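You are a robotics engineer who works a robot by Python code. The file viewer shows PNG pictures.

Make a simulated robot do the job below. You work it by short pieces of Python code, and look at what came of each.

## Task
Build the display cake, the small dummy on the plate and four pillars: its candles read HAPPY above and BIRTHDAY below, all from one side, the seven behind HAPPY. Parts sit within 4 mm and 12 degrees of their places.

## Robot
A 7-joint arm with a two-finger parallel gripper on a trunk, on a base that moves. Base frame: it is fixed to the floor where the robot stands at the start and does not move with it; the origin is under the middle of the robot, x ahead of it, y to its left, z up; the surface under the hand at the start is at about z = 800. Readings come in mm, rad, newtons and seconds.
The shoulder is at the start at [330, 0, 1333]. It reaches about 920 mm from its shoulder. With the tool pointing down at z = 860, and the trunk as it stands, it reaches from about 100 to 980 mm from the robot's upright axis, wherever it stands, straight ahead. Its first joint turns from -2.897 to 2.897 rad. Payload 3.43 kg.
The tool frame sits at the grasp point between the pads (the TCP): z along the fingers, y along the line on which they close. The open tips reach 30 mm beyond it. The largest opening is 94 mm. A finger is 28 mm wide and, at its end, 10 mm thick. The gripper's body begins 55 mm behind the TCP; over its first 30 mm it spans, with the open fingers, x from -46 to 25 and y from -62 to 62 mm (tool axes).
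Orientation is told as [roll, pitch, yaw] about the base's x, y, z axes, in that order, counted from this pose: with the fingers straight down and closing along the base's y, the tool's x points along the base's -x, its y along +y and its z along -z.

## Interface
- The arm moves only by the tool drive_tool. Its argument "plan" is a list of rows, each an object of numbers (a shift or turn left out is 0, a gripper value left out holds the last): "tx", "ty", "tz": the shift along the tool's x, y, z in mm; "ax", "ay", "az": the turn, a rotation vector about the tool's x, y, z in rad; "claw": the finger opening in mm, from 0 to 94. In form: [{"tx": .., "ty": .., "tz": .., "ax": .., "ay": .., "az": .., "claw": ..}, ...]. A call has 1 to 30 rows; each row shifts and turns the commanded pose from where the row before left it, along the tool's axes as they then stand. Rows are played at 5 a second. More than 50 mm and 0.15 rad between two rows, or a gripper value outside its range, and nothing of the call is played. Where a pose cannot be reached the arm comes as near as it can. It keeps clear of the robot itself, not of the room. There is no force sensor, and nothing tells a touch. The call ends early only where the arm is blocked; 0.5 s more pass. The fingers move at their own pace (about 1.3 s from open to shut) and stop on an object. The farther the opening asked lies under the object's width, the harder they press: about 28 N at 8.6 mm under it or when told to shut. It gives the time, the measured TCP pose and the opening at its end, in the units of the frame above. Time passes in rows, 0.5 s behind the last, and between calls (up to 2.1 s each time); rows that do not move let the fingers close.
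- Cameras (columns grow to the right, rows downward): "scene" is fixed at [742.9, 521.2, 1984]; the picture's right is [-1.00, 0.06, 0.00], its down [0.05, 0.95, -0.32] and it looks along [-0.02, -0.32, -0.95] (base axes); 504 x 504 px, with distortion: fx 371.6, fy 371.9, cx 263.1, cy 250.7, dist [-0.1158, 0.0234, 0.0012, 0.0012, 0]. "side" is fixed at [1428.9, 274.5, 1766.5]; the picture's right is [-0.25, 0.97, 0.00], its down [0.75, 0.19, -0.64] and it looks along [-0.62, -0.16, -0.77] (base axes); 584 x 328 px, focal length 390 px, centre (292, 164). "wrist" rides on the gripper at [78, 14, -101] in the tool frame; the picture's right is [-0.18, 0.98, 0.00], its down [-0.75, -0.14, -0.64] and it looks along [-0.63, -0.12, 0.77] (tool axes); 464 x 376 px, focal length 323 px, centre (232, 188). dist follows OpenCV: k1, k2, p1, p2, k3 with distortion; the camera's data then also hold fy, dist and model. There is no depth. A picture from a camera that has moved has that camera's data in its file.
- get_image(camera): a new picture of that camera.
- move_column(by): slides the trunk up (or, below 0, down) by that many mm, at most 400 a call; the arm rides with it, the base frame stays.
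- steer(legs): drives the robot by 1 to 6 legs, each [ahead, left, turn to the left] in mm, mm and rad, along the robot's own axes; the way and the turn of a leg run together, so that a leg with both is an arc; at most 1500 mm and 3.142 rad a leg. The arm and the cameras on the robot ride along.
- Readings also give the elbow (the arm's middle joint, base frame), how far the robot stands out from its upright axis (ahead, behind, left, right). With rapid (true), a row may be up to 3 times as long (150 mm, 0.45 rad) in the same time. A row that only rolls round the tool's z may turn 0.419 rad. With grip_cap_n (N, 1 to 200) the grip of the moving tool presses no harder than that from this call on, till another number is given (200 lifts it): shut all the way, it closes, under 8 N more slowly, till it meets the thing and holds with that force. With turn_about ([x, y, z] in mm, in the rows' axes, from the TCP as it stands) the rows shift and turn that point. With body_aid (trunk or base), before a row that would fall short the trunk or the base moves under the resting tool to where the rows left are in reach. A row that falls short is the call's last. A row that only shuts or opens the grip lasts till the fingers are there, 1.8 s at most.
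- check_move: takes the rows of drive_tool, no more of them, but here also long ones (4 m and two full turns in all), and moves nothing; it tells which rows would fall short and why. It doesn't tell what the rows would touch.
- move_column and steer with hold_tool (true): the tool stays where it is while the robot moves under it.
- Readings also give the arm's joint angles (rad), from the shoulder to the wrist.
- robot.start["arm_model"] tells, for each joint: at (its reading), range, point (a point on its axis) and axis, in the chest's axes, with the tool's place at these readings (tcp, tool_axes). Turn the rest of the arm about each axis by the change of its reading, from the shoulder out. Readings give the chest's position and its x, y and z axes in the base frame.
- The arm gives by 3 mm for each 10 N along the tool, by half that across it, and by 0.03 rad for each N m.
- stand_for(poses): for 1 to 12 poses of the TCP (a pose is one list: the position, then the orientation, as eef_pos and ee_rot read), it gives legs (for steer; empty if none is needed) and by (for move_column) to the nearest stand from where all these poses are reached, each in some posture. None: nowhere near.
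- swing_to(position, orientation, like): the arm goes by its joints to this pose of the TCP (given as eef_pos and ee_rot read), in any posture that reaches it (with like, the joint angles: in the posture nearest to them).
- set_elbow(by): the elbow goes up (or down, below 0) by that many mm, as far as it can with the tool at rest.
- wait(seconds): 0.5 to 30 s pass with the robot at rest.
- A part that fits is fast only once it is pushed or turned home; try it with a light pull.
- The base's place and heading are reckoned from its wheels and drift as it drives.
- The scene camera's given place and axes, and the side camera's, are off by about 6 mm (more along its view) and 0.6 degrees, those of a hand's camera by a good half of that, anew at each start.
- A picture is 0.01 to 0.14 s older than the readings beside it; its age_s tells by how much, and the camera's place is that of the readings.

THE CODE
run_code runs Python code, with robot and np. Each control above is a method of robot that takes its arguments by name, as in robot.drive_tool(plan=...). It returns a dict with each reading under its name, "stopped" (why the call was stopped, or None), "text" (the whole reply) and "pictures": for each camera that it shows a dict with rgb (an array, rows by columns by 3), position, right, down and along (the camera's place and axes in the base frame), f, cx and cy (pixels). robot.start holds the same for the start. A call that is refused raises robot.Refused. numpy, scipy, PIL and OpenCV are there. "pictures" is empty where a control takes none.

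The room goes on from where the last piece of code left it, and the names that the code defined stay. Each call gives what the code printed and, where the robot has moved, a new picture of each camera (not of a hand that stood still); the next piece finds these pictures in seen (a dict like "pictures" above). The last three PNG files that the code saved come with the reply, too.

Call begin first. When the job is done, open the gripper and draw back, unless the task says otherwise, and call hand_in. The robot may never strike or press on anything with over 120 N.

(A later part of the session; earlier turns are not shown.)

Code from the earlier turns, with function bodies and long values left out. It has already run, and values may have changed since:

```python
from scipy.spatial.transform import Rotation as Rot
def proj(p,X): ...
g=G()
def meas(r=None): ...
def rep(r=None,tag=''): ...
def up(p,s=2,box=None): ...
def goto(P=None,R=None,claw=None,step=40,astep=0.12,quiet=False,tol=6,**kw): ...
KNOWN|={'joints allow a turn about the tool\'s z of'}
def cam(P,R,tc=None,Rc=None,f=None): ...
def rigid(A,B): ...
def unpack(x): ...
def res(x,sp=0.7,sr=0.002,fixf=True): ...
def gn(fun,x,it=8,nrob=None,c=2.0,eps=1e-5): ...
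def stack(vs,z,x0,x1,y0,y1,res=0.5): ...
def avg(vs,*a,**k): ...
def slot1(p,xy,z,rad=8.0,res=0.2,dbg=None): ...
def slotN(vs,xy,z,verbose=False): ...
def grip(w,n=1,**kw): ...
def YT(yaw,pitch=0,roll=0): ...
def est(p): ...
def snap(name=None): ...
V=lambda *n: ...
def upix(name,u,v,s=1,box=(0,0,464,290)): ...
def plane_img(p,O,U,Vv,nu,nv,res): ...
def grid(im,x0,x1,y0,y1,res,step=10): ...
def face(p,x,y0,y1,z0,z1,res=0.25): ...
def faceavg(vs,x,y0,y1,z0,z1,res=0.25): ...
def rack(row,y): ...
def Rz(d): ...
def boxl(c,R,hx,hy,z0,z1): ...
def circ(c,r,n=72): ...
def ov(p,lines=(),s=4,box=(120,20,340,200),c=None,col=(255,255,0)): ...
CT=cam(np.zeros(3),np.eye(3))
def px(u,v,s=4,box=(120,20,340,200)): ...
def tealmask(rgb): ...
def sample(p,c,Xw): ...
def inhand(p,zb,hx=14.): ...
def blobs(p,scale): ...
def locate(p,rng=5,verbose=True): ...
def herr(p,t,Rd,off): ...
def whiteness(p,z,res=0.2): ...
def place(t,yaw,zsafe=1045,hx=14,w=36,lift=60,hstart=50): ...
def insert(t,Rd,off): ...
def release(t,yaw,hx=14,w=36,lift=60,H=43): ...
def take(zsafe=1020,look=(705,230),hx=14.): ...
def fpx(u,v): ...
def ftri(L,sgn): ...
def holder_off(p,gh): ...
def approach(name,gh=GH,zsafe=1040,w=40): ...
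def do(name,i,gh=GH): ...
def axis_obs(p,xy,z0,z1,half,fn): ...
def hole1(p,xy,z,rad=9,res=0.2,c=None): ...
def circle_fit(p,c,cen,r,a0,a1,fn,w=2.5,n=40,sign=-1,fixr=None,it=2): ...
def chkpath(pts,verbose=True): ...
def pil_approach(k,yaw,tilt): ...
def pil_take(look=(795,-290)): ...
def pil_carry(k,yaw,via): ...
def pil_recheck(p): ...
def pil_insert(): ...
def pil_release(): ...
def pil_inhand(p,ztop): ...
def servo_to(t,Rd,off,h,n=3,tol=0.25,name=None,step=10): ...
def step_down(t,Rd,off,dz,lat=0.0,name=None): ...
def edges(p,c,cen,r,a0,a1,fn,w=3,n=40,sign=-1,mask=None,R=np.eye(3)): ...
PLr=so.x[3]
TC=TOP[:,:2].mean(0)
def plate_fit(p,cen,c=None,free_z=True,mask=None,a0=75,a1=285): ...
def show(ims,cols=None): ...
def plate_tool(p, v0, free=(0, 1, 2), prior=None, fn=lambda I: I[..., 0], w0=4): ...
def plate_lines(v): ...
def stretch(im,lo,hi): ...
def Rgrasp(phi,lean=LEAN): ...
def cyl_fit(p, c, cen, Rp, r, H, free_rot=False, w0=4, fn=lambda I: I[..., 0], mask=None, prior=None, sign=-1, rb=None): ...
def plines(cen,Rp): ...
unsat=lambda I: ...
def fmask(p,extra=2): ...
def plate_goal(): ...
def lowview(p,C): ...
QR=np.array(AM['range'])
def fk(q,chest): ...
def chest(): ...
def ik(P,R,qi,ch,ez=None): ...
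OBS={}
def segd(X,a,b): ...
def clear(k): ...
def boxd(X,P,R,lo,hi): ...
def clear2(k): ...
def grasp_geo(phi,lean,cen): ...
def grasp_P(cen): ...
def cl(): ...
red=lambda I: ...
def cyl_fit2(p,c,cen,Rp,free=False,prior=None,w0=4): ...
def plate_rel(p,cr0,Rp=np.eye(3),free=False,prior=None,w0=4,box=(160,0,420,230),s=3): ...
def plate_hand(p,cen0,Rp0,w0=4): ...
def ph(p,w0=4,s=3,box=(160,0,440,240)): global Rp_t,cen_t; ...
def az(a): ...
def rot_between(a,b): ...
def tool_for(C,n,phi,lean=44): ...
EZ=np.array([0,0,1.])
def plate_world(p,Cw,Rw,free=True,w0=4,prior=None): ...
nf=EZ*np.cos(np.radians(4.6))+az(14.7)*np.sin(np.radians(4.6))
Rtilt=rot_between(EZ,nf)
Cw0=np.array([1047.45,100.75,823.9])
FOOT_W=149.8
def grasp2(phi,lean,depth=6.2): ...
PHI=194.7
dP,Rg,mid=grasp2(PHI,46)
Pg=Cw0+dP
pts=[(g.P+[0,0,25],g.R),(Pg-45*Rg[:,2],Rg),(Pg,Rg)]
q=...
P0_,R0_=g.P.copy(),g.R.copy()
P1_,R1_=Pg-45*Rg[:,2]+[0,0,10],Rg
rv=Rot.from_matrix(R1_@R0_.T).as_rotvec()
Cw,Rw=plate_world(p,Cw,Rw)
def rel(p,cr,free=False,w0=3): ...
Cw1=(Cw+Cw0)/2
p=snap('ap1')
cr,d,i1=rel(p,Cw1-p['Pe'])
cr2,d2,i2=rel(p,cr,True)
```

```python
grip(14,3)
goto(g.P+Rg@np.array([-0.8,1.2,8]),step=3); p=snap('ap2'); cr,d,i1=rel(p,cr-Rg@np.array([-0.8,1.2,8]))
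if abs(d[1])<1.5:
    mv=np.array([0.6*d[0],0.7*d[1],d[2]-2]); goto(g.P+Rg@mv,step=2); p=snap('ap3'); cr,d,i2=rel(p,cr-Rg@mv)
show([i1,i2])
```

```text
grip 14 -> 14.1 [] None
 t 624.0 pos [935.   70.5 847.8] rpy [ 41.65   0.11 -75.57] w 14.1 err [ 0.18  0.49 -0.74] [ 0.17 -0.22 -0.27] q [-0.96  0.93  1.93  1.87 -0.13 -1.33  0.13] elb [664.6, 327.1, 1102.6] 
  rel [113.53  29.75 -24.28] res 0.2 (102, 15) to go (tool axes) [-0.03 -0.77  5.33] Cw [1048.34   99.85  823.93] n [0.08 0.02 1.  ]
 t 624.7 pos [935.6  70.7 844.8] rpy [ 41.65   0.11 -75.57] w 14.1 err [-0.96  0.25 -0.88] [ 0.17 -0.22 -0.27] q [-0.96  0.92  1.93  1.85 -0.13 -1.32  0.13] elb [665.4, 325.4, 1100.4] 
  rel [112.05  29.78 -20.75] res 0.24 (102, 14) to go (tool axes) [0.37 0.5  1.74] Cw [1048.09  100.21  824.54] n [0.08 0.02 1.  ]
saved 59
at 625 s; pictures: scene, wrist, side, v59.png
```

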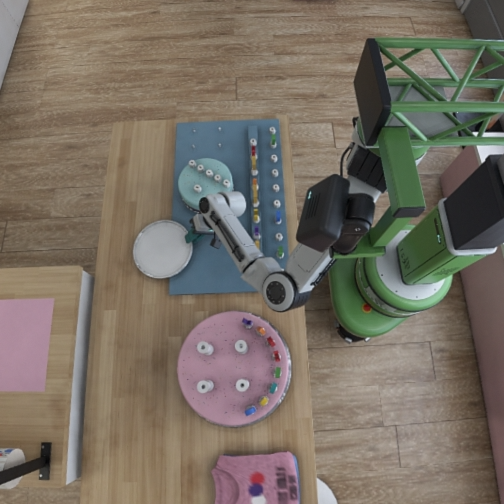

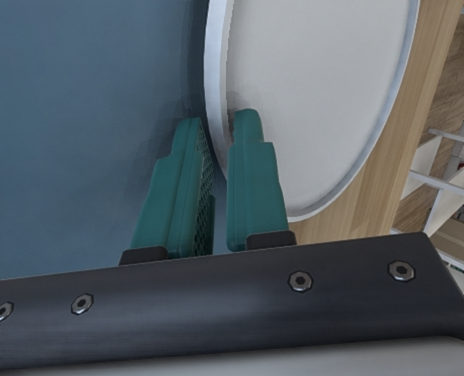

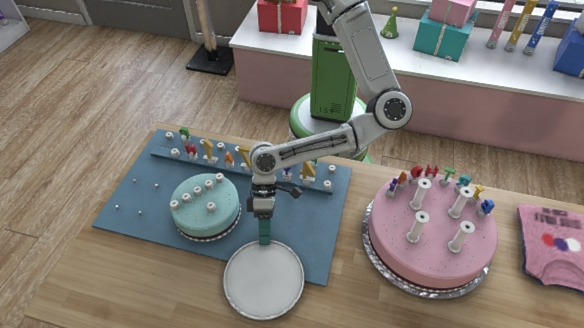

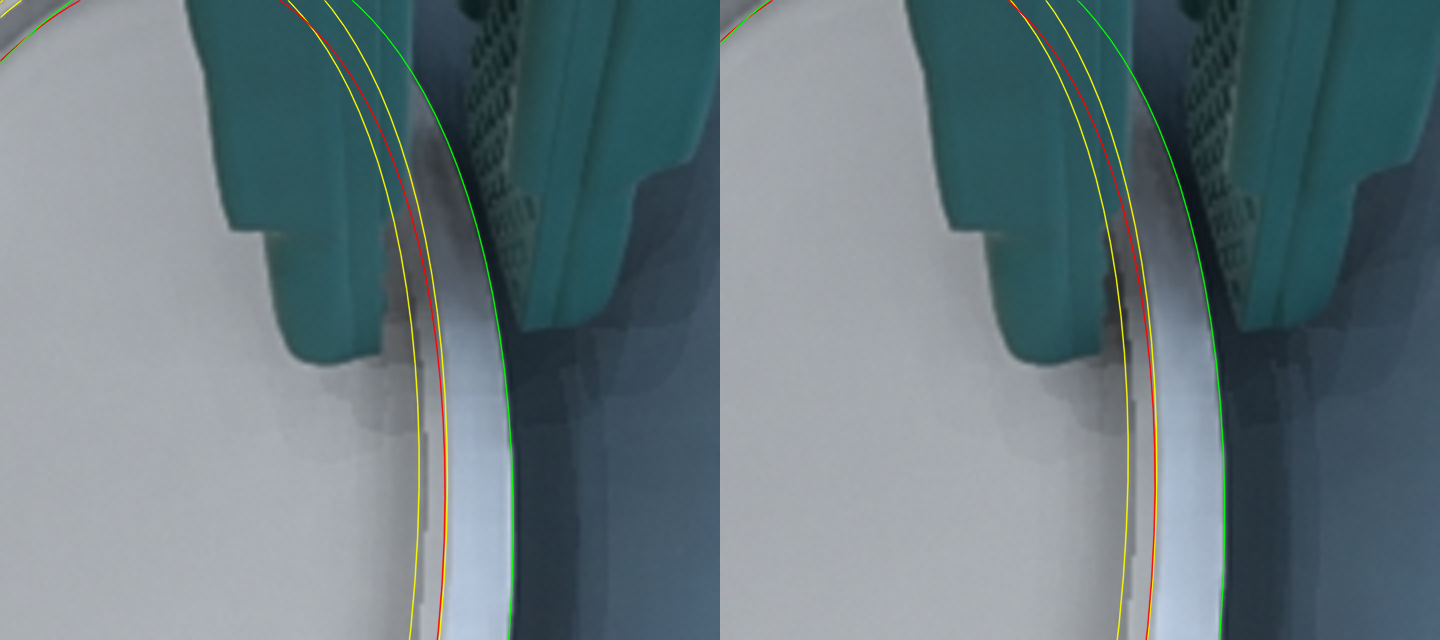

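```python
mv=np.array([0,0.3,2.0]); goto(g.P+Rg@mv,step=1); p=snap('ap4'); cr,d,i1=rel(p,cr-Rg@mv); _,_,i2=rel(p,cr,True)
show([i1,up(p,4,(150,40,330,200))])
```

```text
t 625.4 pos [936.7  71.4 843.8] rpy [ 41.65   0.11 -75.57] w 14.1 err [-1.36  0.56 -0.58] [ 0.17 -0.22 -0.27] q [-0.95  0.92  1.93  1.85 -0.13 -1.32  0.13] elb [665.4, 325.4, 1100.4] 
  rel [110.78  29.3  -20.52] res 0.2 (101, 14) to go (tool axes) [ 0.23 -0.37  0.68] Cw [1048.14  100.26  823.6 ] n [0.08 0.02 1.  ]
  rel [111.16  29.43 -20.94] res 0.17 (101, 14) to go (tool axes) [ 0.26 -0.35  1.26] Cw [1048.51  100.39  823.17] n [0.08 0.02 1.  ]
saved 60
at 625 s; pictures: scene, wrist, side, v60.png
```

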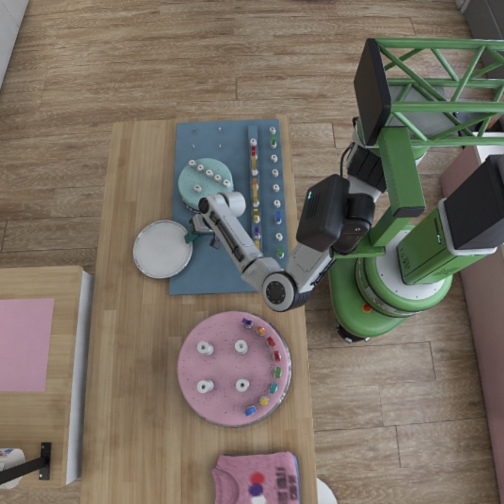

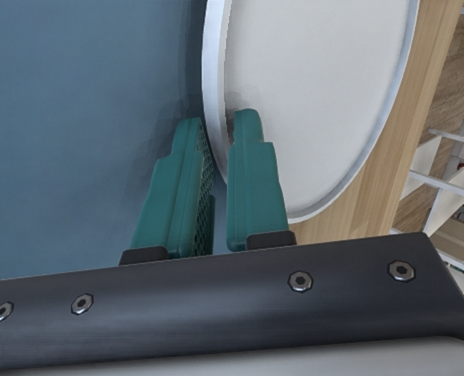

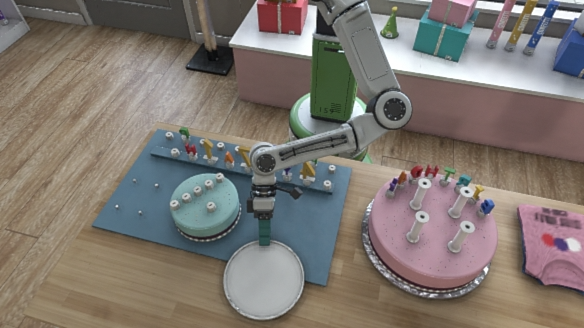

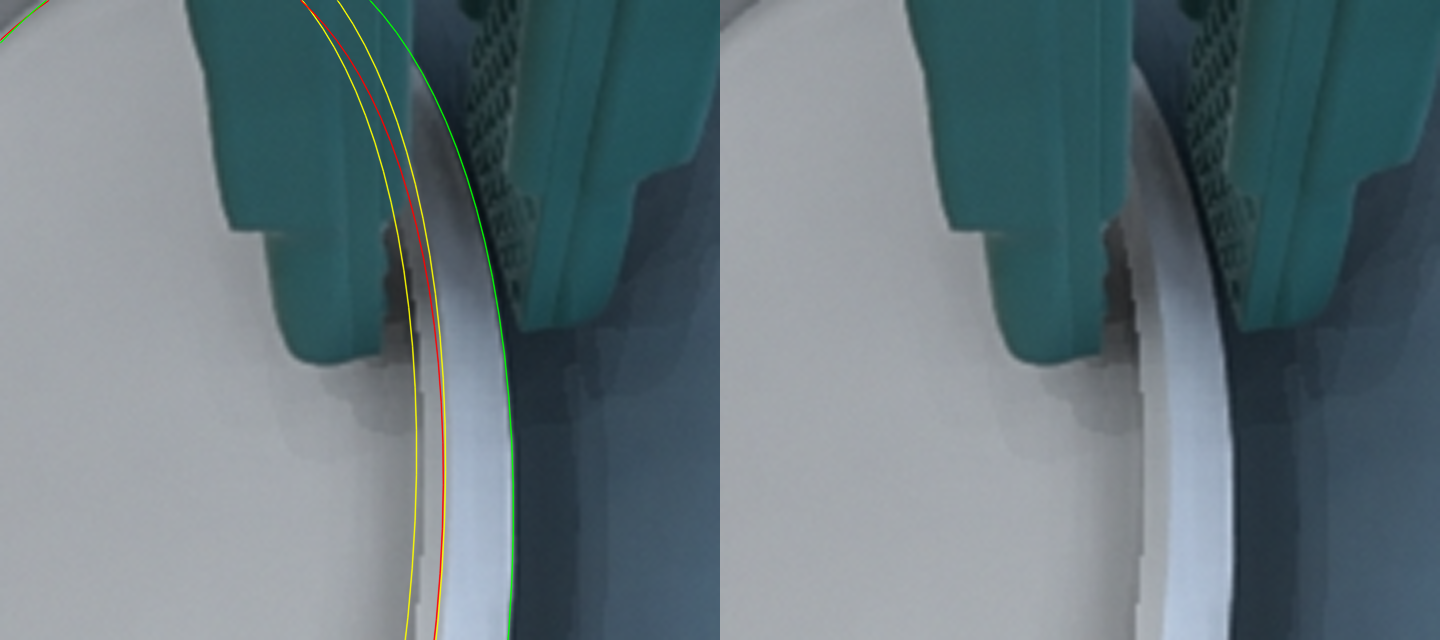

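```python
mv=np.array([0,0.1,1.3]); goto(g.P+Rg@mv,step=1); p=snap('ap5'); cr,d,i1=rel(p,cr-Rg@mv); pre=p
grip(0,1); grip(0,2); rep()
p=snap('g3'); cen_t=p['Re'].T@cr; Rp_t=p['Re'].T@Rtilt
i2=ph(p); print('C',p['Pe']+p['Re']@cen_t, p['Re']@Rp_t[:,2])
show([up(pre,4,(150,40,330,200)),up(p,4,(150,40,330,200)),i2])
```

```text
t 626.0 pos [939.1  70.5 843.6] rpy [ 41.65   0.11 -75.57] w 14.2 err [ 0.14 -0.58  0.13] [ 0.17 -0.22 -0.27] q [-0.95  0.92  1.93  1.84 -0.12 -1.31  0.13] elb [665.4, 325.4, 1100.4] 
  rel [110.6   28.68 -19.75] res 0.15 (102, 15) to go (tool axes) [-0.33 -0.11 -0.12] Cw [1049.53   99.36  823.78] n [0.08 0.02 1.  ]
grip 0 -> 8.2 [] None
grip 0 -> 8.1 [] None
 t 627.3 pos [937.   70.6 842.5] rpy [ 42.11   0.   -75.63] w 8.1 err [-1.96 -0.48 -0.97] [ 0.18 -0.69 -0.33] q [-0.96  0.92  1.93  1.85 -0.12 -1.32  0.13] elb [665.4, 325.4, 1100.4] 
  plate in hand [ 1.14 72.87 91.98] res 0.21 (108, 12) tilt(out,tan) [-4.11 -0.1 ] tip r,z [95.57 -9.1 ] w 8.1
C [1049.75  100.61  823.3 ] [0.07 0.02 1.  ]
saved 61
at 627 s; pictures: scene, wrist, side
```

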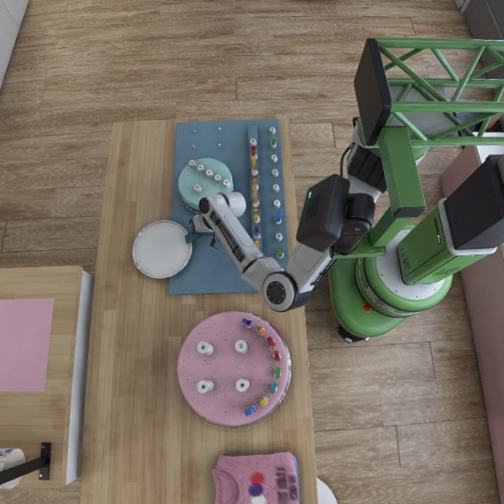

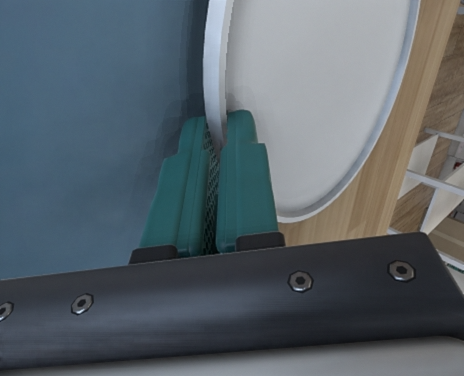

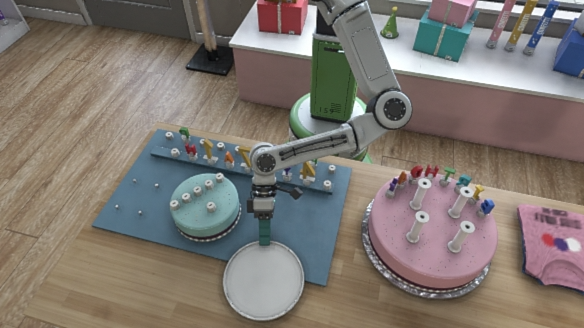

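View /workdir/runs/start0/v61.png

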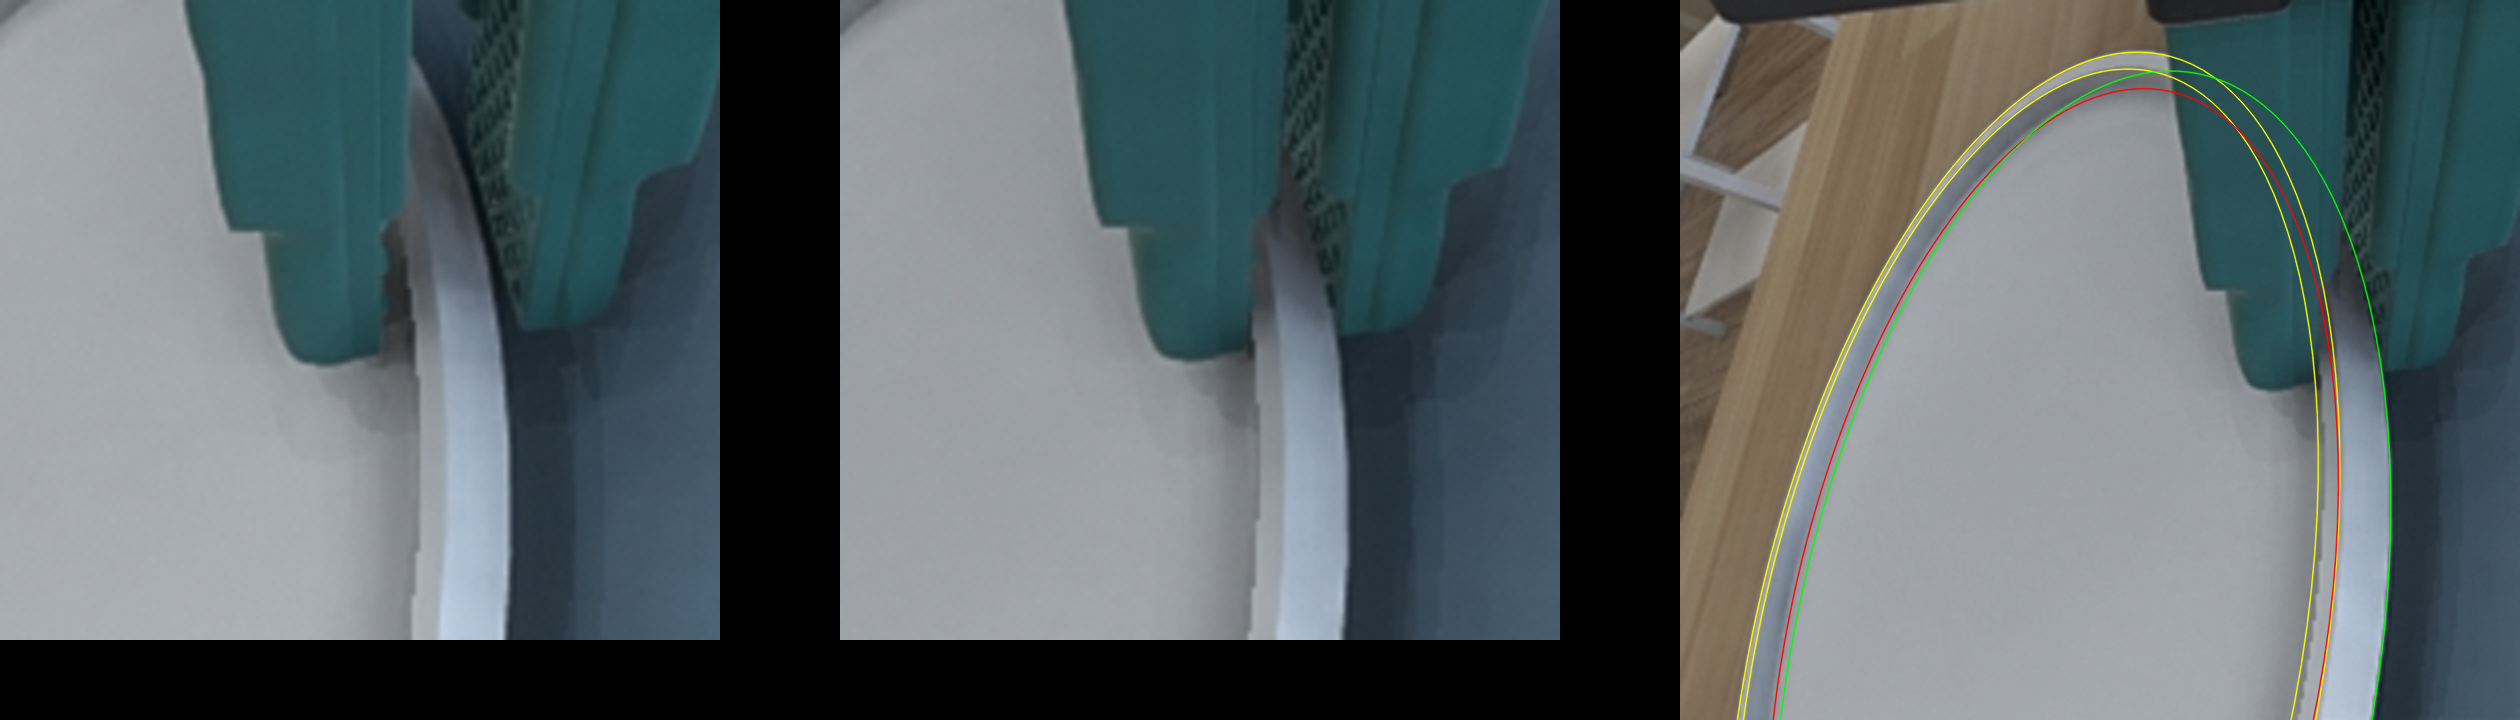

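```python
def sig():
    uv=proj(CT,cen_t+circ([0,0,0],PLr,1440)@Rp_t.T); uvb=proj(CT,cen_t+circ([0,0,-10],PLr,1440)@Rp_t.T)
    ok=(uv[:,1]>0); j=np.argmin(np.abs(uv[:,1]-20)+1000*(uv[:,0]<300)); 
    far=uv[(uv[:,0]>300)&(uv[:,1]>-30)]; far=far[np.argsort(far[:,1])]
    print('   sig apex row %.2f  far col@20 %.2f @150 %.2f near col %.2f'%(uv[ok,1].max(),np.interp(20,far[:,1],far[:,0]),np.interp(150,far[:,1],far[:,0]),uvb[uvb[:,1]>0,0].min()))
sig(); Pg3,Rg3=g.P.copy(),g.R.copy(); pg3=p
goto(g.P+[0,0,15],step=3); p=snap(); i1=ph(p); sig()
g.last=robot.wait(seconds=8); p=snap(); i2=ph(p); sig()
g.last=robot.wait(seconds=12); p=snap(); i3=ph(p); sig()
show([i1,i3])
```

```text
sig apex row 222.12  far col@20 416.97 @150 371.45 near col 202.56
 t 628.6 pos [939.4  71.3 857.5] rpy [ 41.37   0.   -75.63] w 8.3 err [ 0.44  0.22 -0.97] [-0.01  0.03 -0.33] q [-0.96  0.94  1.91  1.87 -0.15 -1.34  0.14] elb [667.3, 330.6, 1102.7] 
  plate in hand [-0.66 72.92 95.31] res 0.9 (98, 11) tilt(out,tan) [-4.6  -0.25] tip r,z [98.01 -6.59] w 8.3
   sig apex row 220.36  far col@20 415.34 @150 370.35 near col 203.82
  plate in hand [ -3.93  73.36 104.27] res 0.95 (100, 13) tilt(out,tan) [-3.3  -1.83] tip r,z [104.8    1.82] w 8.3
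   sig apex row 214.51  far col@20 413.74 @150 370.19 near col 203.98
  plate in hand [ -0.49  73.97 103.26] res 0.95 (102, 13) tilt(out,tan) [-3.78 -1.93] tip r,z [104.47  -0.39] w 8.3
   sig apex row 212.32  far col@20 413.98 @150 369.87 near col 204.33
saved 62
at 649 s; pictures: scene, wrist, side, v62.png
```

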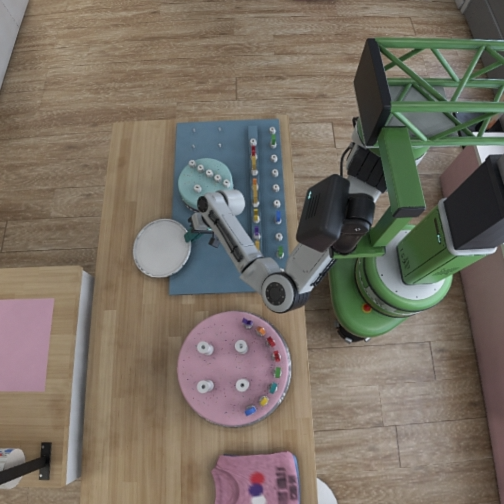

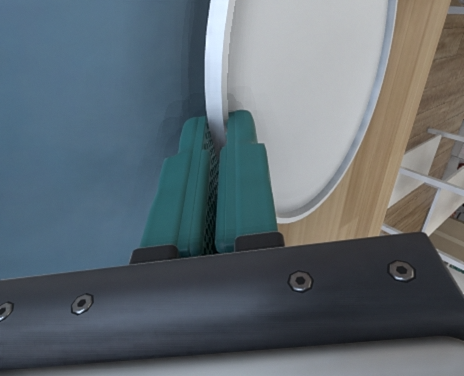

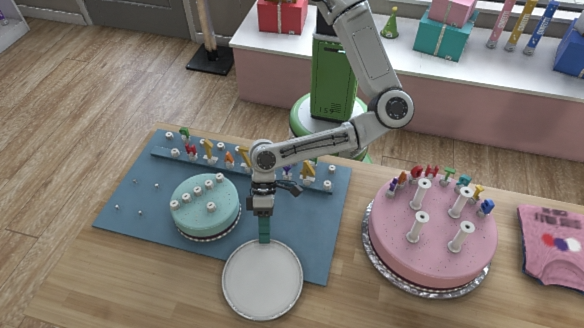

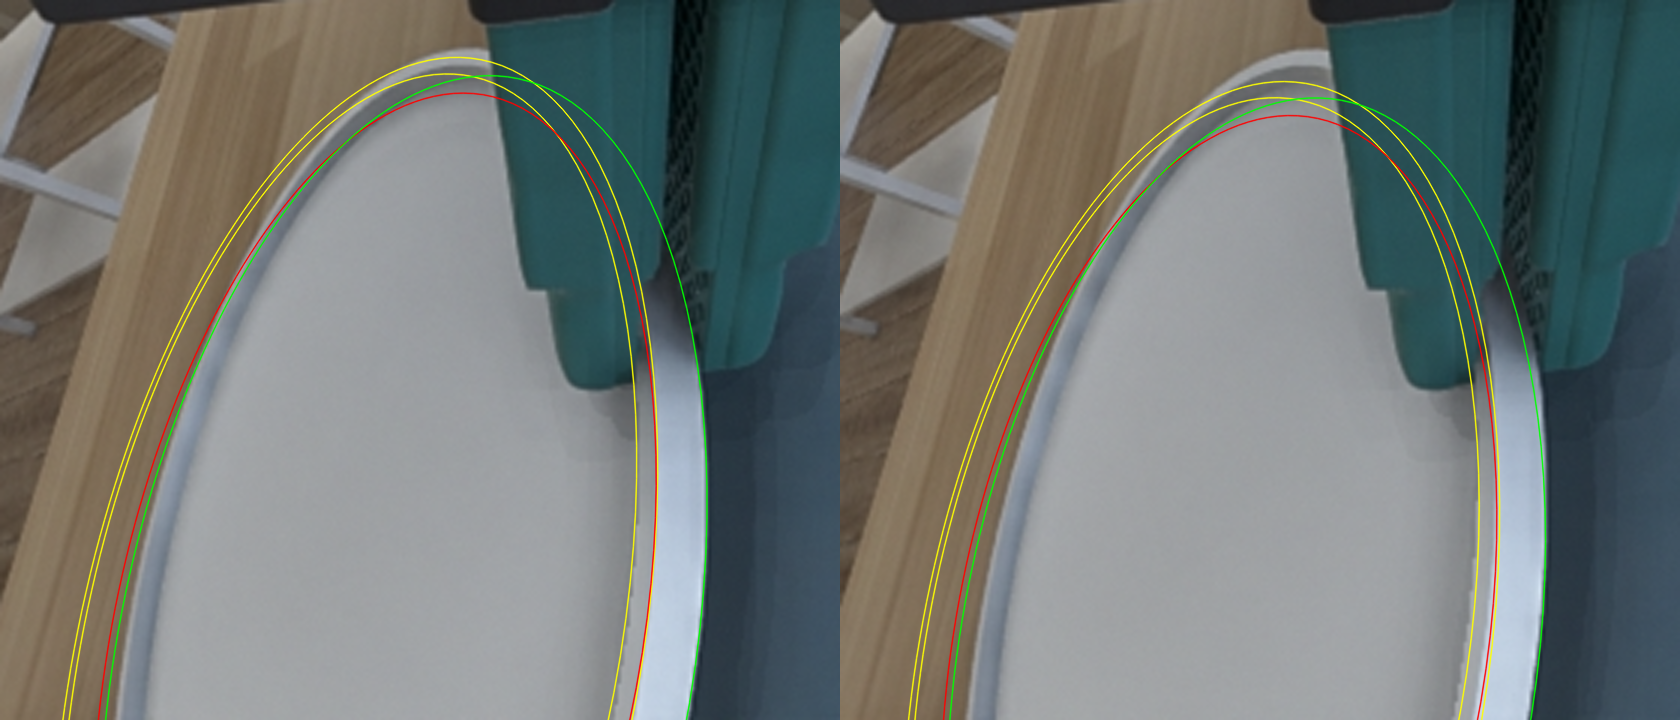

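```python
cen_g=pg3['Re'].T@np.array([111.0,29.2,-19.8]); Rp_g=pg3['Re'].T@Rtilt
def ph2(p,angs=(0,2,4,6,8,10)):
    global cen_t,Rp_t
    best=None
    for a in angs:
        for b in (0,):
            Q=Rot.from_rotvec([np.radians(a),0,0]).as_matrix(); piv=np.array([0,0,23.])
            try: r=plate_hand(p,piv+Q@(cen_g-piv),Q@Rp_g,6)
            except Exception as e: continue
            if best is None or r[2]<best[2]: best=r
    cen_t,Rp_t=best[:2]; im=ph(p,2); sig()
    Rw=p.get('Rl',p['Re']); Pw=p.get('Pl',p['Pe'])
    print('   sag since grip',np.degrees(Rot.from_matrix(rot_between(Rp_g[:,2],Rp_t[:,2])).as_rotvec()),'feet z',(Pw+feet_t()@Rw.T)[:,2])
    return im
FOOT_REL=FOOT_W-PHI
def feet_t(z=-20):
    n=Rp_t[:,2]; u=np.array([0,0,23.])-cen_t; u-=n*(u@n); u/=np.linalg.norm(u); v=np.cross(n,u)
    return np.array([cen_t+70.71*(np.cos(a)*u+np.sin(a)*v)+z*n for a in np.radians(FOOT_REL+np.arange(4)*90)])
i1=ph2(p); show([i1])
```

```text
plate in hand [-2.6  67.37 98.78] res 0.19 (109, 12) tilt(out,tan) [-9.13 -0.  ] tip r,z [96.35 -7.96] w 8.3
   sig apex row 222.77  far col@20 394.68 @150 357.26 near col 203.97
   sag since grip [ 4.   -0.07 -0.08] feet z [816.37 816.78 800.85 800.44]
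saved 63
at 649 s; pictures: v63.png
```

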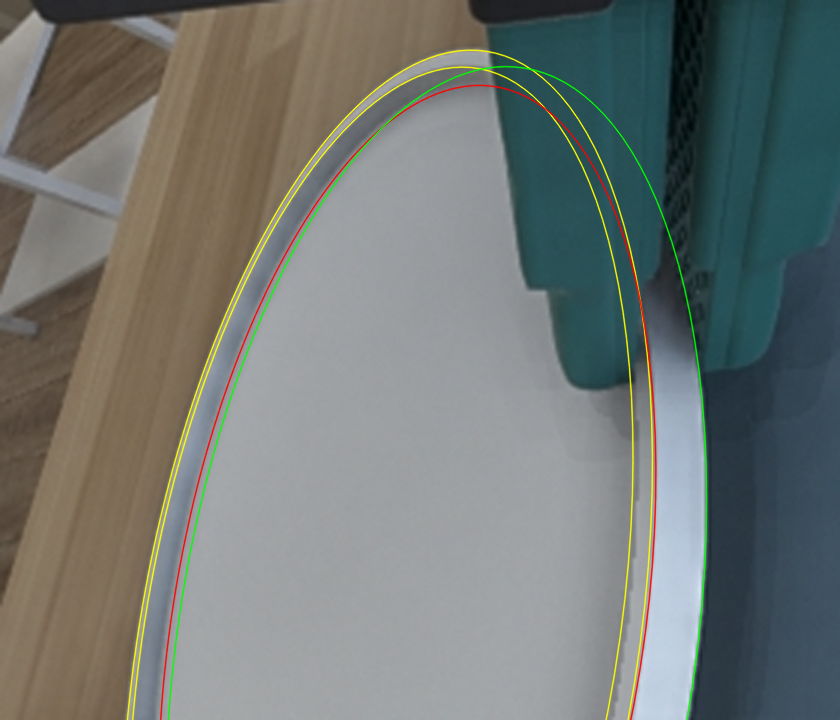

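```python
goto(g.P+[0,0,7],step=1.5); p=snap(); i1=ph2(p)
g.last=robot.wait(seconds=5); p=snap(); i2=ph2(p)
show([i1,i2])
```

```text
t 650.0 pos [938.8  70.5 864.6] rpy [ 41.2    0.11 -75.63] w 8.3 err [-0.16 -0.58 -0.87] [ 0.06  0.23 -0.33] q [-0.96  0.95  1.9   1.89 -0.16 -1.36  0.15] elb [668.4, 326.8, 1108.0] 
  plate in hand [-1.7  67.41 98.  ] res 0.23 (109, 12) tilt(out,tan) [-9.43  0.1 ] tip r,z [95.72 -8.82] w 8.3
   sig apex row 222.75  far col@20 394.67 @150 357.06 near col 204.04
   sag since grip [ 4.19 -0.   -0.  ] feet z [824.3  824.4  807.95 807.84]
  plate in hand [-2.52 67.12 98.78] res 0.2 (109, 12) tilt(out,tan) [-9.43  0.1 ] tip r,z [96.15 -8.09] w 8.3
   sig apex row 222.79  far col@20 393.89 @150 356.54 near col 203.92
   sag since grip [ 4.19 -0.   -0.  ] feet z [823.39 823.63 807.18 806.94]
saved 64
at 655 s; pictures: scene, wrist, side, v64.png
```

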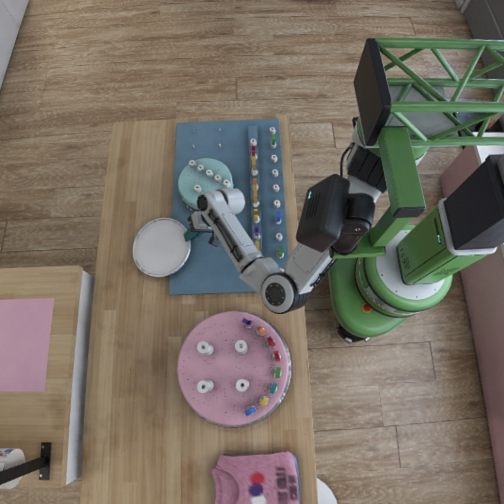

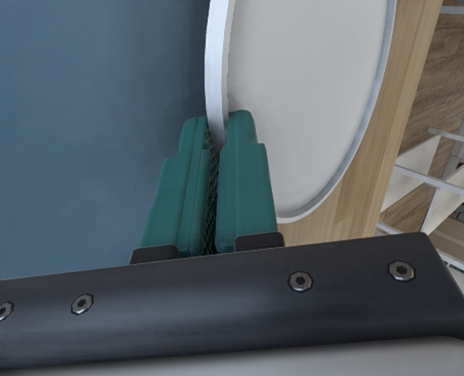

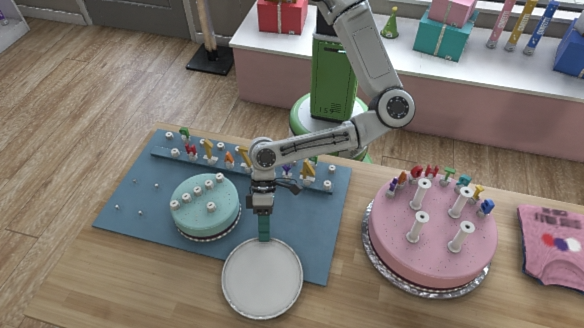

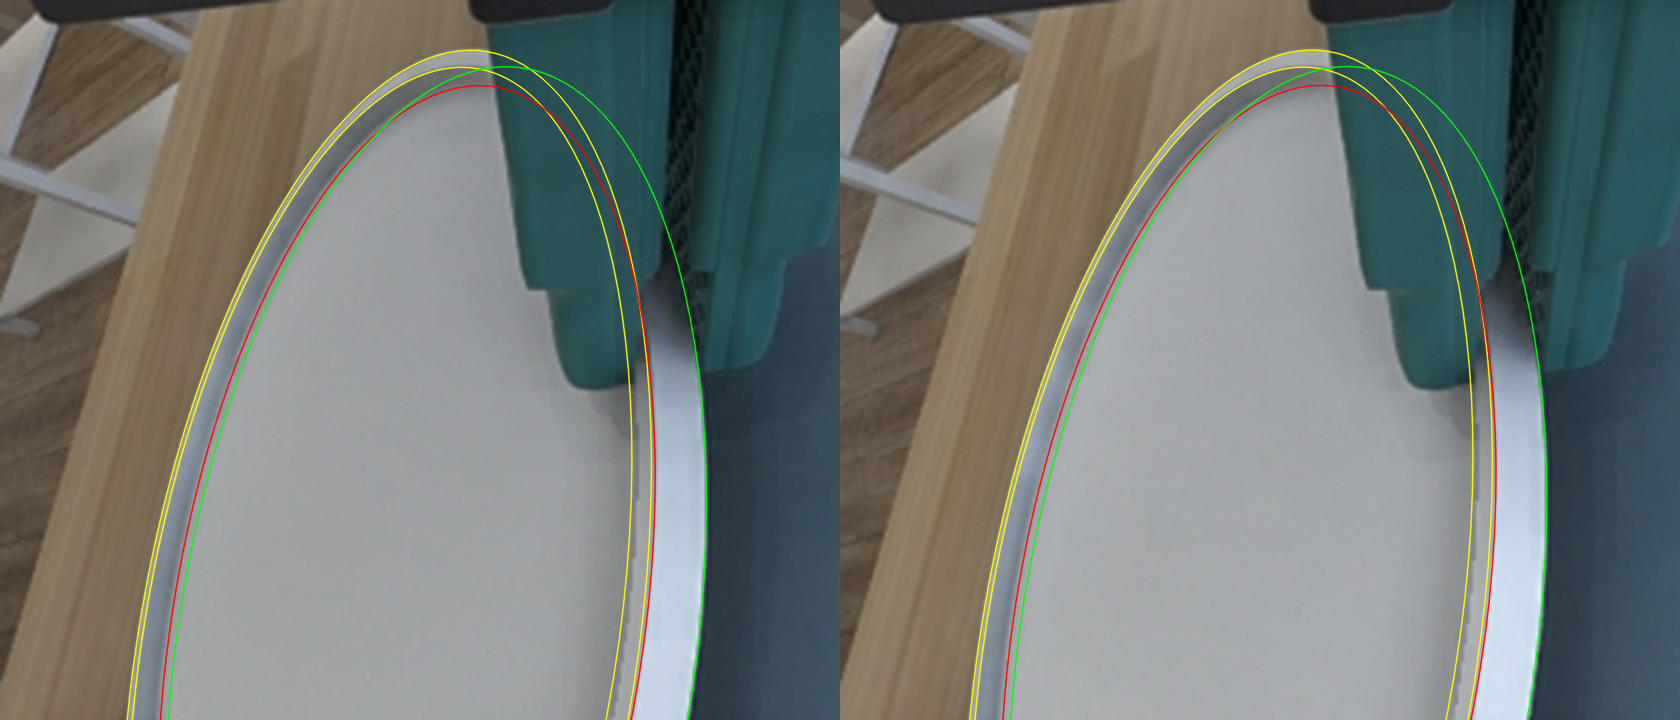

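```python
def smooth_rows(P0,Ra,P1,Rb,n):
    rv=Rot.from_matrix(Ra.T@Rb).as_rotvec(); rows=[]; R=Ra.copy(); s0=0
    for i in range(1,n+1):
        x=i/n; s=x*x*(3-2*x); t=R.T@((P1-P0)*(s-s0)); a=rv*(s-s0)
        rows.append(dict(tx=float(t[0]),ty=float(t[1]),tz=float(t[2]),ax=float(a[0]),ay=float(a[1]),az=float(a[2]))); R=R@Rot.from_rotvec(a).as_matrix(); s0=s
    return rows
def smooth(P,R,n,quiet=False,**kw):
    P=np.array(P,float); R=g.R if R is None else R
    r=robot.drive_tool(plan=smooth_rows(g.P,g.R,P,R,n),**kw); g.last=r
    extra=[l for l in r['text'].split('\n') if l.split(':')[0] not in KNOWN]
    if extra: print('EXTRA',extra)
    if r['stopped']: print(r['text']); g.P,g.R=meas(r); raise RuntimeError('stopped')
    g.P=P; g.R=R
    if not quiet: rep(r)
    if np.linalg.norm(meas(r)[0]-P)>6: print(r['text']); raise RuntimeError('short')
def pose_for(C,footaz):
    # tool pose that puts the held plate level at C with foot 0 at the given azimuth
    n=Rp_t[:,2]; u=feet_t(0)[0]-cen_t; u/=np.linalg.norm(u); Ft=np.c_[u,np.cross(n,u),n]; Fw=np.c_[az(footaz),az(footaz+90),EZ]
    R=Fw@Ft.T; return np.array(C,float)-R@cen_t,R
W1=pose_for([1049,110,1062],149.8); W2=pose_for([TC[0],TC[1],1062],134.41); W3=pose_for([TC[0],TC[1],1008],134.41)
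print(W1,W2,W3)
chkpath([W1,W2,W3])
def sim(pts,n=4,ez=None):
    q=np.array(g.last['joint angles']); P0,R0=g.P,g.R
    for P1,R1 in pts:
        rv=Rot.from_matrix(R1@R0.T).as_rotvec()
        for f in np.arange(1,4*n+1)/(4*n):
            q,e=ik(P0+f*(P1-P0),Rot.from_rotvec(rv*f).as_matrix()@R0,q,chest(),ez)
            if round(f*4*n)%4==0: k=fk(q,chest()); print(q,round(e,1),k['elbow'].round(),k['W'].round(),clear2(k))
        P0,R0=P1,R1
sim([W1,W2,W3])
```

```text
(array([ 934.03,   79.38, 1072.59]), array([[-0.28,  0.61,  0.74],
       [ 0.96,  0.18,  0.21],
       [-0.  ,  0.77, -0.63]])) (array([ 719.13,  496.94, 1072.59]), array([[-0.01,  0.63,  0.77],
       [ 1.  ,  0.01,  0.01],
       [-0.  ,  0.77, -0.63]])) (array([ 719.13,  496.94, 1018.59]), array([[-0.01,  0.63,  0.77],
       [ 1.  ,  0.01,  0.01],
       [-0.  ,  0.77, -0.63]]))
7 every row is in reach
[-0.97  1.    1.85  2.02 -0.19 -1.46  0.15] 0.0 [ 673.  342. 1124.] [ 801.   36. 1065.] {'fore:Y': 130, 'elbow:Y': 99, 'wrist:7': 91, 'neck:dummy': 90, 'body:dummy': 50, 'cam:4': 116}
[-0.97  1.05  1.78  2.13 -0.22 -1.56  0.16] 0.0 [ 681.  351. 1141.] [ 794.   36. 1111.] {'fore:Y': 150, 'elbow:pil3': 112, 'wrist:7': 129, 'neck:dummy': 132, 'body:dummy': 91, 'cam:4': 146}
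[-0.96  1.1   1.7   2.22 -0.27 -1.66  0.17] 0.0 [ 690.  357. 1160.] [ 788.   36. 1157.] {'fore:Y': 174, 'elbow:pil3': 120, 'wrist:7': 169, 'neck:4': 171, 'body:dummy': 137, 'cam:4': 180}
[-0.94  1.15  1.6   2.29 -0.32 -1.75  0.18] 0.0 [ 701.  360. 1182.] [ 782.   35. 1202.] {'fore:Y': 202, 'elbow:pil3': 132, 'wrist:7': 211, 'neck:4': 206, 'body:4': 179, 'cam:4': 218}
[-1.37  1.27  1.73  2.46 -0.41 -1.45  0.27] 0.0 [ 576.  449. 1220.] [ 725.  150. 1202.] {'fore:pil3': 207, 'elbow:pil3': 182, 'wrist:4': 202, 'neck:4': 172, 'body:4': 147, 'cam:Y': 184}
[-1.77  1.5   1.85  2.45 -0.51 -0.95  0.41] 0.0 [ 431.  479. 1297.] [ 670.  265. 1202.] {'fore:pil3': 241, 'elbow:H': 273, 'wrist:A': 222, 'neck:Y': 153, 'body:Y': 127, 'cam:pil3': 132}
[-1.98  1.79  2.01  2.28 -0.59 -0.37  0.51] 0.0 [ 358.  459. 1399.] [ 615.  380. 1202.] {'fore:pil3': 224, 'elbow:H': 372, 'wrist:D': 202, 'neck:pil3': 118, 'body:D': 101, 'cam:pil3': 135}
[-1.98  1.99  2.22  2.01 -0.52  0.14  0.45] 0.0 [ 360.  442. 1464.] [ 560.  495. 1202.] {'fore:T': 246, 'elbow:H': 426, 'wrist:H': 212, 'neck:T': 132, 'body:T': 111, 'cam:T': 159}
[-1.97  1.95  2.23  1.99 -0.5   0.13  0.46] 0.0 [ 359.  446. 1451.] [ 560.  495. 1189.] {'fore:T': 233, 'elbow:T': 414, 'wrist:H': 201, 'neck:T': 119, 'body:H': 99, 'cam:T': 146}
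[-1.97  1.92  2.24  1.98 -0.49  0.12  0.48] 0.0 [ 358.  450. 1438.] [ 560.  495. 1175.] {'fore:T': 220, 'elbow:T': 402, 'wrist:H': 189, 'neck:T': 106, 'body:H': 88, 'cam:T': 133}
[-1.97  1.88  2.25  1.96 -0.48  0.11  0.49] 0.0 [ 358.  454. 1424.] [ 560.  495. 1162.] {'fore:T': 207, 'elbow:T': 391, 'wrist:H': 179, 'neck:T': 93, 'body:H': 78, 'cam:T': 121}
[-1.97  1.84  2.26  1.94 -0.46  0.1   0.5 ] 0.0 [ 357.  457. 1411.] [ 560.  495. 1148.] {'fore:T': 195, 'elbow:T': 380, 'wrist:H': 168, 'neck:H': 80, 'body:H': 68, 'cam:T': 108}
at 655 s; pictures: scene, wrist, side
```

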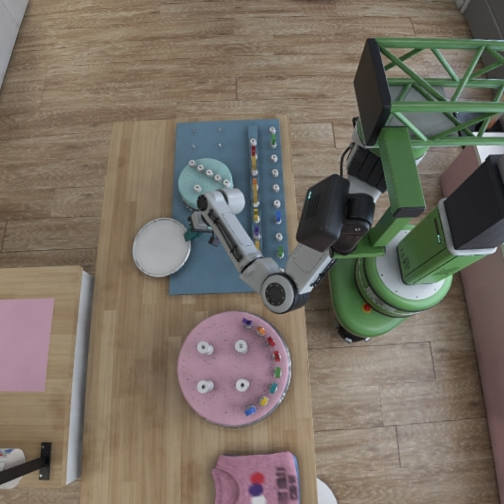

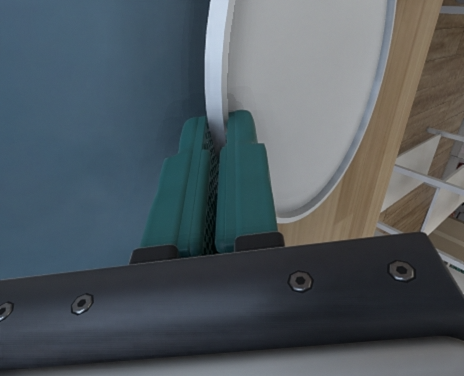

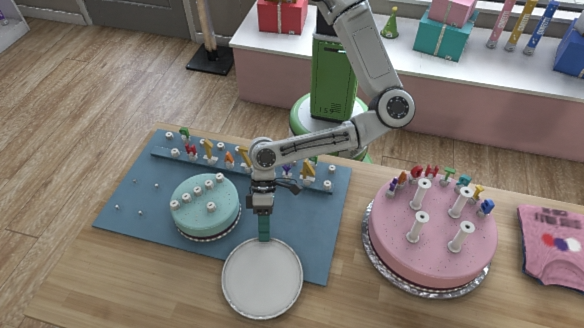

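```python
for ez in (1080,1160): 
    print(ez); sim([W1,W2,W3],n=3,ez=ez)
print(QR)
```

```text
1080
[-1.07  0.83  1.75  2.07 -0.11 -1.51  0.37] 0.0 [ 633.  329. 1080.] [ 799.   36. 1081.] {'fore:4': 118, 'elbow:A': 88, 'wrist:7': 104, 'neck:dummy': 103, 'body:dummy': 62, 'cam:4': 126}
[-1.06  0.82  1.62  2.22 -0.11 -1.65  0.46] 0.0 [ 635.  328. 1080.] [ 790.   36. 1142.] {'fore:Y': 139, 'elbow:A': 89, 'wrist:7': 156, 'neck:4': 160, 'body:dummy': 121, 'cam:4': 169}
[-1.01  0.8   1.43  2.33 -0.13 -1.8   0.57] 0.0 [ 647.  318. 1080.] [ 782.   35. 1202.] {'fore:Y': 159, 'elbow:A': 88, 'wrist:7': 213, 'neck:4': 206, 'body:4': 179, 'cam:4': 218}
[-1.73  0.82  1.62  2.48 -0.43 -1.43  0.9 ] 0.0 [ 464.  383. 1080.] [ 707.  188. 1202.] {'fore:D': 171, 'elbow:D': 146, 'wrist:4': 210, 'neck:4': 176, 'body:4': 142, 'cam:Y': 166}
[-2.27  0.82  1.61  2.29 -0.95 -1.13  1.58] 0.0 [ 325.  341. 1080.] [ 633.  342. 1202.] {'fore:D': 197, 'elbow:H': 235, 'wrist:pil3': 199, 'neck:pil3': 125, 'body:A': 104, 'cam:pil3': 129}
[-2.36  0.8   1.39  1.9  -1.38 -1.21  2.23] 0.0 [ 304.  326. 1080.] [ 560.  495. 1202.] {'fore:T': 209, 'elbow:H': 273, 'wrist:T': 209, 'neck:T': 132, 'body:T': 111, 'cam:T': 159}
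[-2.39  0.8   1.45  1.88 -1.39 -1.16  2.26] 0.0 [ 299.  322. 1080.] [ 560.  495. 1184.] {'fore:T': 194, 'elbow:H': 275, 'wrist:T': 194, 'neck:T': 114, 'body:H': 95, 'cam:T': 142}
[-2.41  0.81  1.51  1.85 -1.4  -1.11  2.3 ] 0.0 [ 295.  319. 1080.] [ 560.  495. 1166.] {'fore:T': 180, 'elbow:H': 277, 'wrist:T': 180, 'neck:T': 97, 'body:H': 81, 'cam:T': 125}
[-2.43  0.82  1.56  1.83 -1.41 -1.06  2.33] 0.0 [ 292.  316. 1080.] [ 560.  495. 1148.] {'fore:T': 167, 'elbow:H': 278, 'wrist:T': 167, 'neck:H': 80, 'body:H': 68, 'cam:T': 108}
1160
[-0.91  1.11  1.88  2.05 -0.25 -1.48  0.03] 0.0 [ 700.  347. 1160.] [ 799.   36. 1081.] {'fore:Y': 153, 'elbow:pil3': 120, 'wrist:7': 104, 'neck:dummy': 103, 'body:dummy': 62, 'cam:4': 126}
[-0.95  1.1   1.74  2.19 -0.26 -1.62  0.14] 0.0 [ 691.  356. 1160.] [ 790.   36. 1142.] {'fore:Y': 169, 'elbow:pil3': 120, 'wrist:7': 156, 'neck:4': 160, 'body:dummy': 121, 'cam:4': 169}
[-0.95  1.08  1.56  2.3  -0.29 -1.77  0.26] 0.0 [ 691.  355. 1160.] [ 782.   35. 1202.] {'fore:Y': 190, 'elbow:pil3': 120, 'wrist:7': 211, 'neck:4': 206, 'body:4': 179, 'cam:4': 218}
[-1.63  1.09  1.69  2.48 -0.44 -1.36  0.6 ] 0.0 [ 490.  439. 1160.] [ 707.  188. 1202.] {'fore:D': 196, 'elbow:D': 171, 'wrist:4': 208, 'neck:4': 176, 'body:4': 142, 'cam:Y': 166}
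[-2.2   1.1   1.71  2.29 -0.95 -0.91  1.35] 0.0 [ 309.  397. 1160.] [ 633.  342. 1202.] {'fore:pil3': 204, 'elbow:H': 266, 'wrist:pil3': 204, 'neck:pil3': 125, 'body:A': 104, 'cam:pil3': 129}
[-2.38  1.09  1.64  1.9  -1.56 -0.89  2.19] 0.0 [ 260.  364. 1160.] [ 560.  495. 1202.] {'fore:T': 209, 'elbow:H': 322, 'wrist:T': 209, 'neck:T': 132, 'body:T': 111, 'cam:T': 159}
[-2.38  1.09  1.69  1.87 -1.57 -0.84  2.23] 0.0 [ 259.  363. 1160.] [ 560.  495. 1184.] {'fore:T': 195, 'elbow:H': 321, 'wrist:T': 195, 'neck:T': 114, 'body:H': 95, 'cam:T': 142}
[-2.38  1.1   1.75  1.85 -1.59 -0.79  2.26] 0.0 [ 258.  362. 1160.] [ 560.  495. 1166.] {'fore:T': 181, 'elbow:H': 319, 'wrist:T': 181, 'neck:T': 97, 'body:H': 81, 'cam:T': 125}
[-2.38  1.11  1.8   1.82 -1.61 -0.74  2.3 ] 0.0 [ 258.  362. 1160.] [ 560.  495. 1148.] {'fore:T': 168, 'elbow:H': 317, 'wrist:T': 167, 'neck:H': 80, 'body:H': 68, 'cam:T': 108}
[[-2.86  2.86]
 [-1.15  2.16]
 [-2.57  2.57]
 [ 0.03  2.57]
 [-2.86  2.86]
 [-2.01  2.01]
 [-3.    3.  ]]
at 655 s; pictures: none, as the robot has not moved
```

```python
Wa=pose_for([1052,110,850],149.8); smooth(*Wa,8); cl(); p=snap(); i1=ph(p); sig()
smooth(Wa[0]+[0,50,0],None,5); smooth(Wa[0]+[20,20,15],None,4); cl(); p=snap(); i2=ph(p); sig()
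show([i1,i2])
```

```text
t 656.9 pos [937.   79.8 861.2] rpy [ 50.82   0.23 -73.97] w 8.3 err [-0.03  0.42  0.61] [ 0.25 -0.03 -0.09] q [-0.99  0.92  1.99  1.93  0.07 -1.38  0.05] elb [653.2, 330.5, 1096.5] 
  clear {'fore:4': 72, 'elbow:Y': 82, 'wrist:7': 30, 'neck:dummy': 52, 'body:dummy': 41, 'cam:4': 76}
  plate in hand [-2.01 67.12 98.55] res 0.27 (110, 12) tilt(out,tan) [-0.13  0.17] tip r,z [95.94 -8.51] w 8.3
   sig apex row 222.64  far col@20 393.63 @150 356.39 near col 203.99
 t 658.2 pos [936.3 129.5 860.9] rpy [ 50.71   0.23 -74.03] w 8.3 err [-0.73  0.12  0.31] [ 0.22  0.08 -0.15] q [-1.1   0.99  2.04  1.94  0.05 -1.28  0.04] elb [636.3, 361.2, 1113.8] 
 t 659.4 pos [956.3 100.2 875.9] rpy [ 50.82   0.34 -73.97] w 8.3 err [-0.73  0.82  0.31] [ 0.36 -0.   -0.09] q [-1.    0.97  1.95  1.92  0.01 -1.34  0.07] elb [660.9, 342.9, 1112.2] 
  clear {'fore:4': 94, 'elbow:Y': 83, 'wrist:7': 61, 'neck:dummy': 75, 'body:dummy': 56, 'cam:4': 102}
  plate in hand [-2.21 66.99 98.54] res 0.2 (109, 12) tilt(out,tan) [-0.13  0.33] tip r,z [95.85 -8.47] w 8.3
   sig apex row 222.84  far col@20 393.38 @150 356.09 near col 203.98
saved 65
at 659 s; pictures: scene, wrist, side, v65.png
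```

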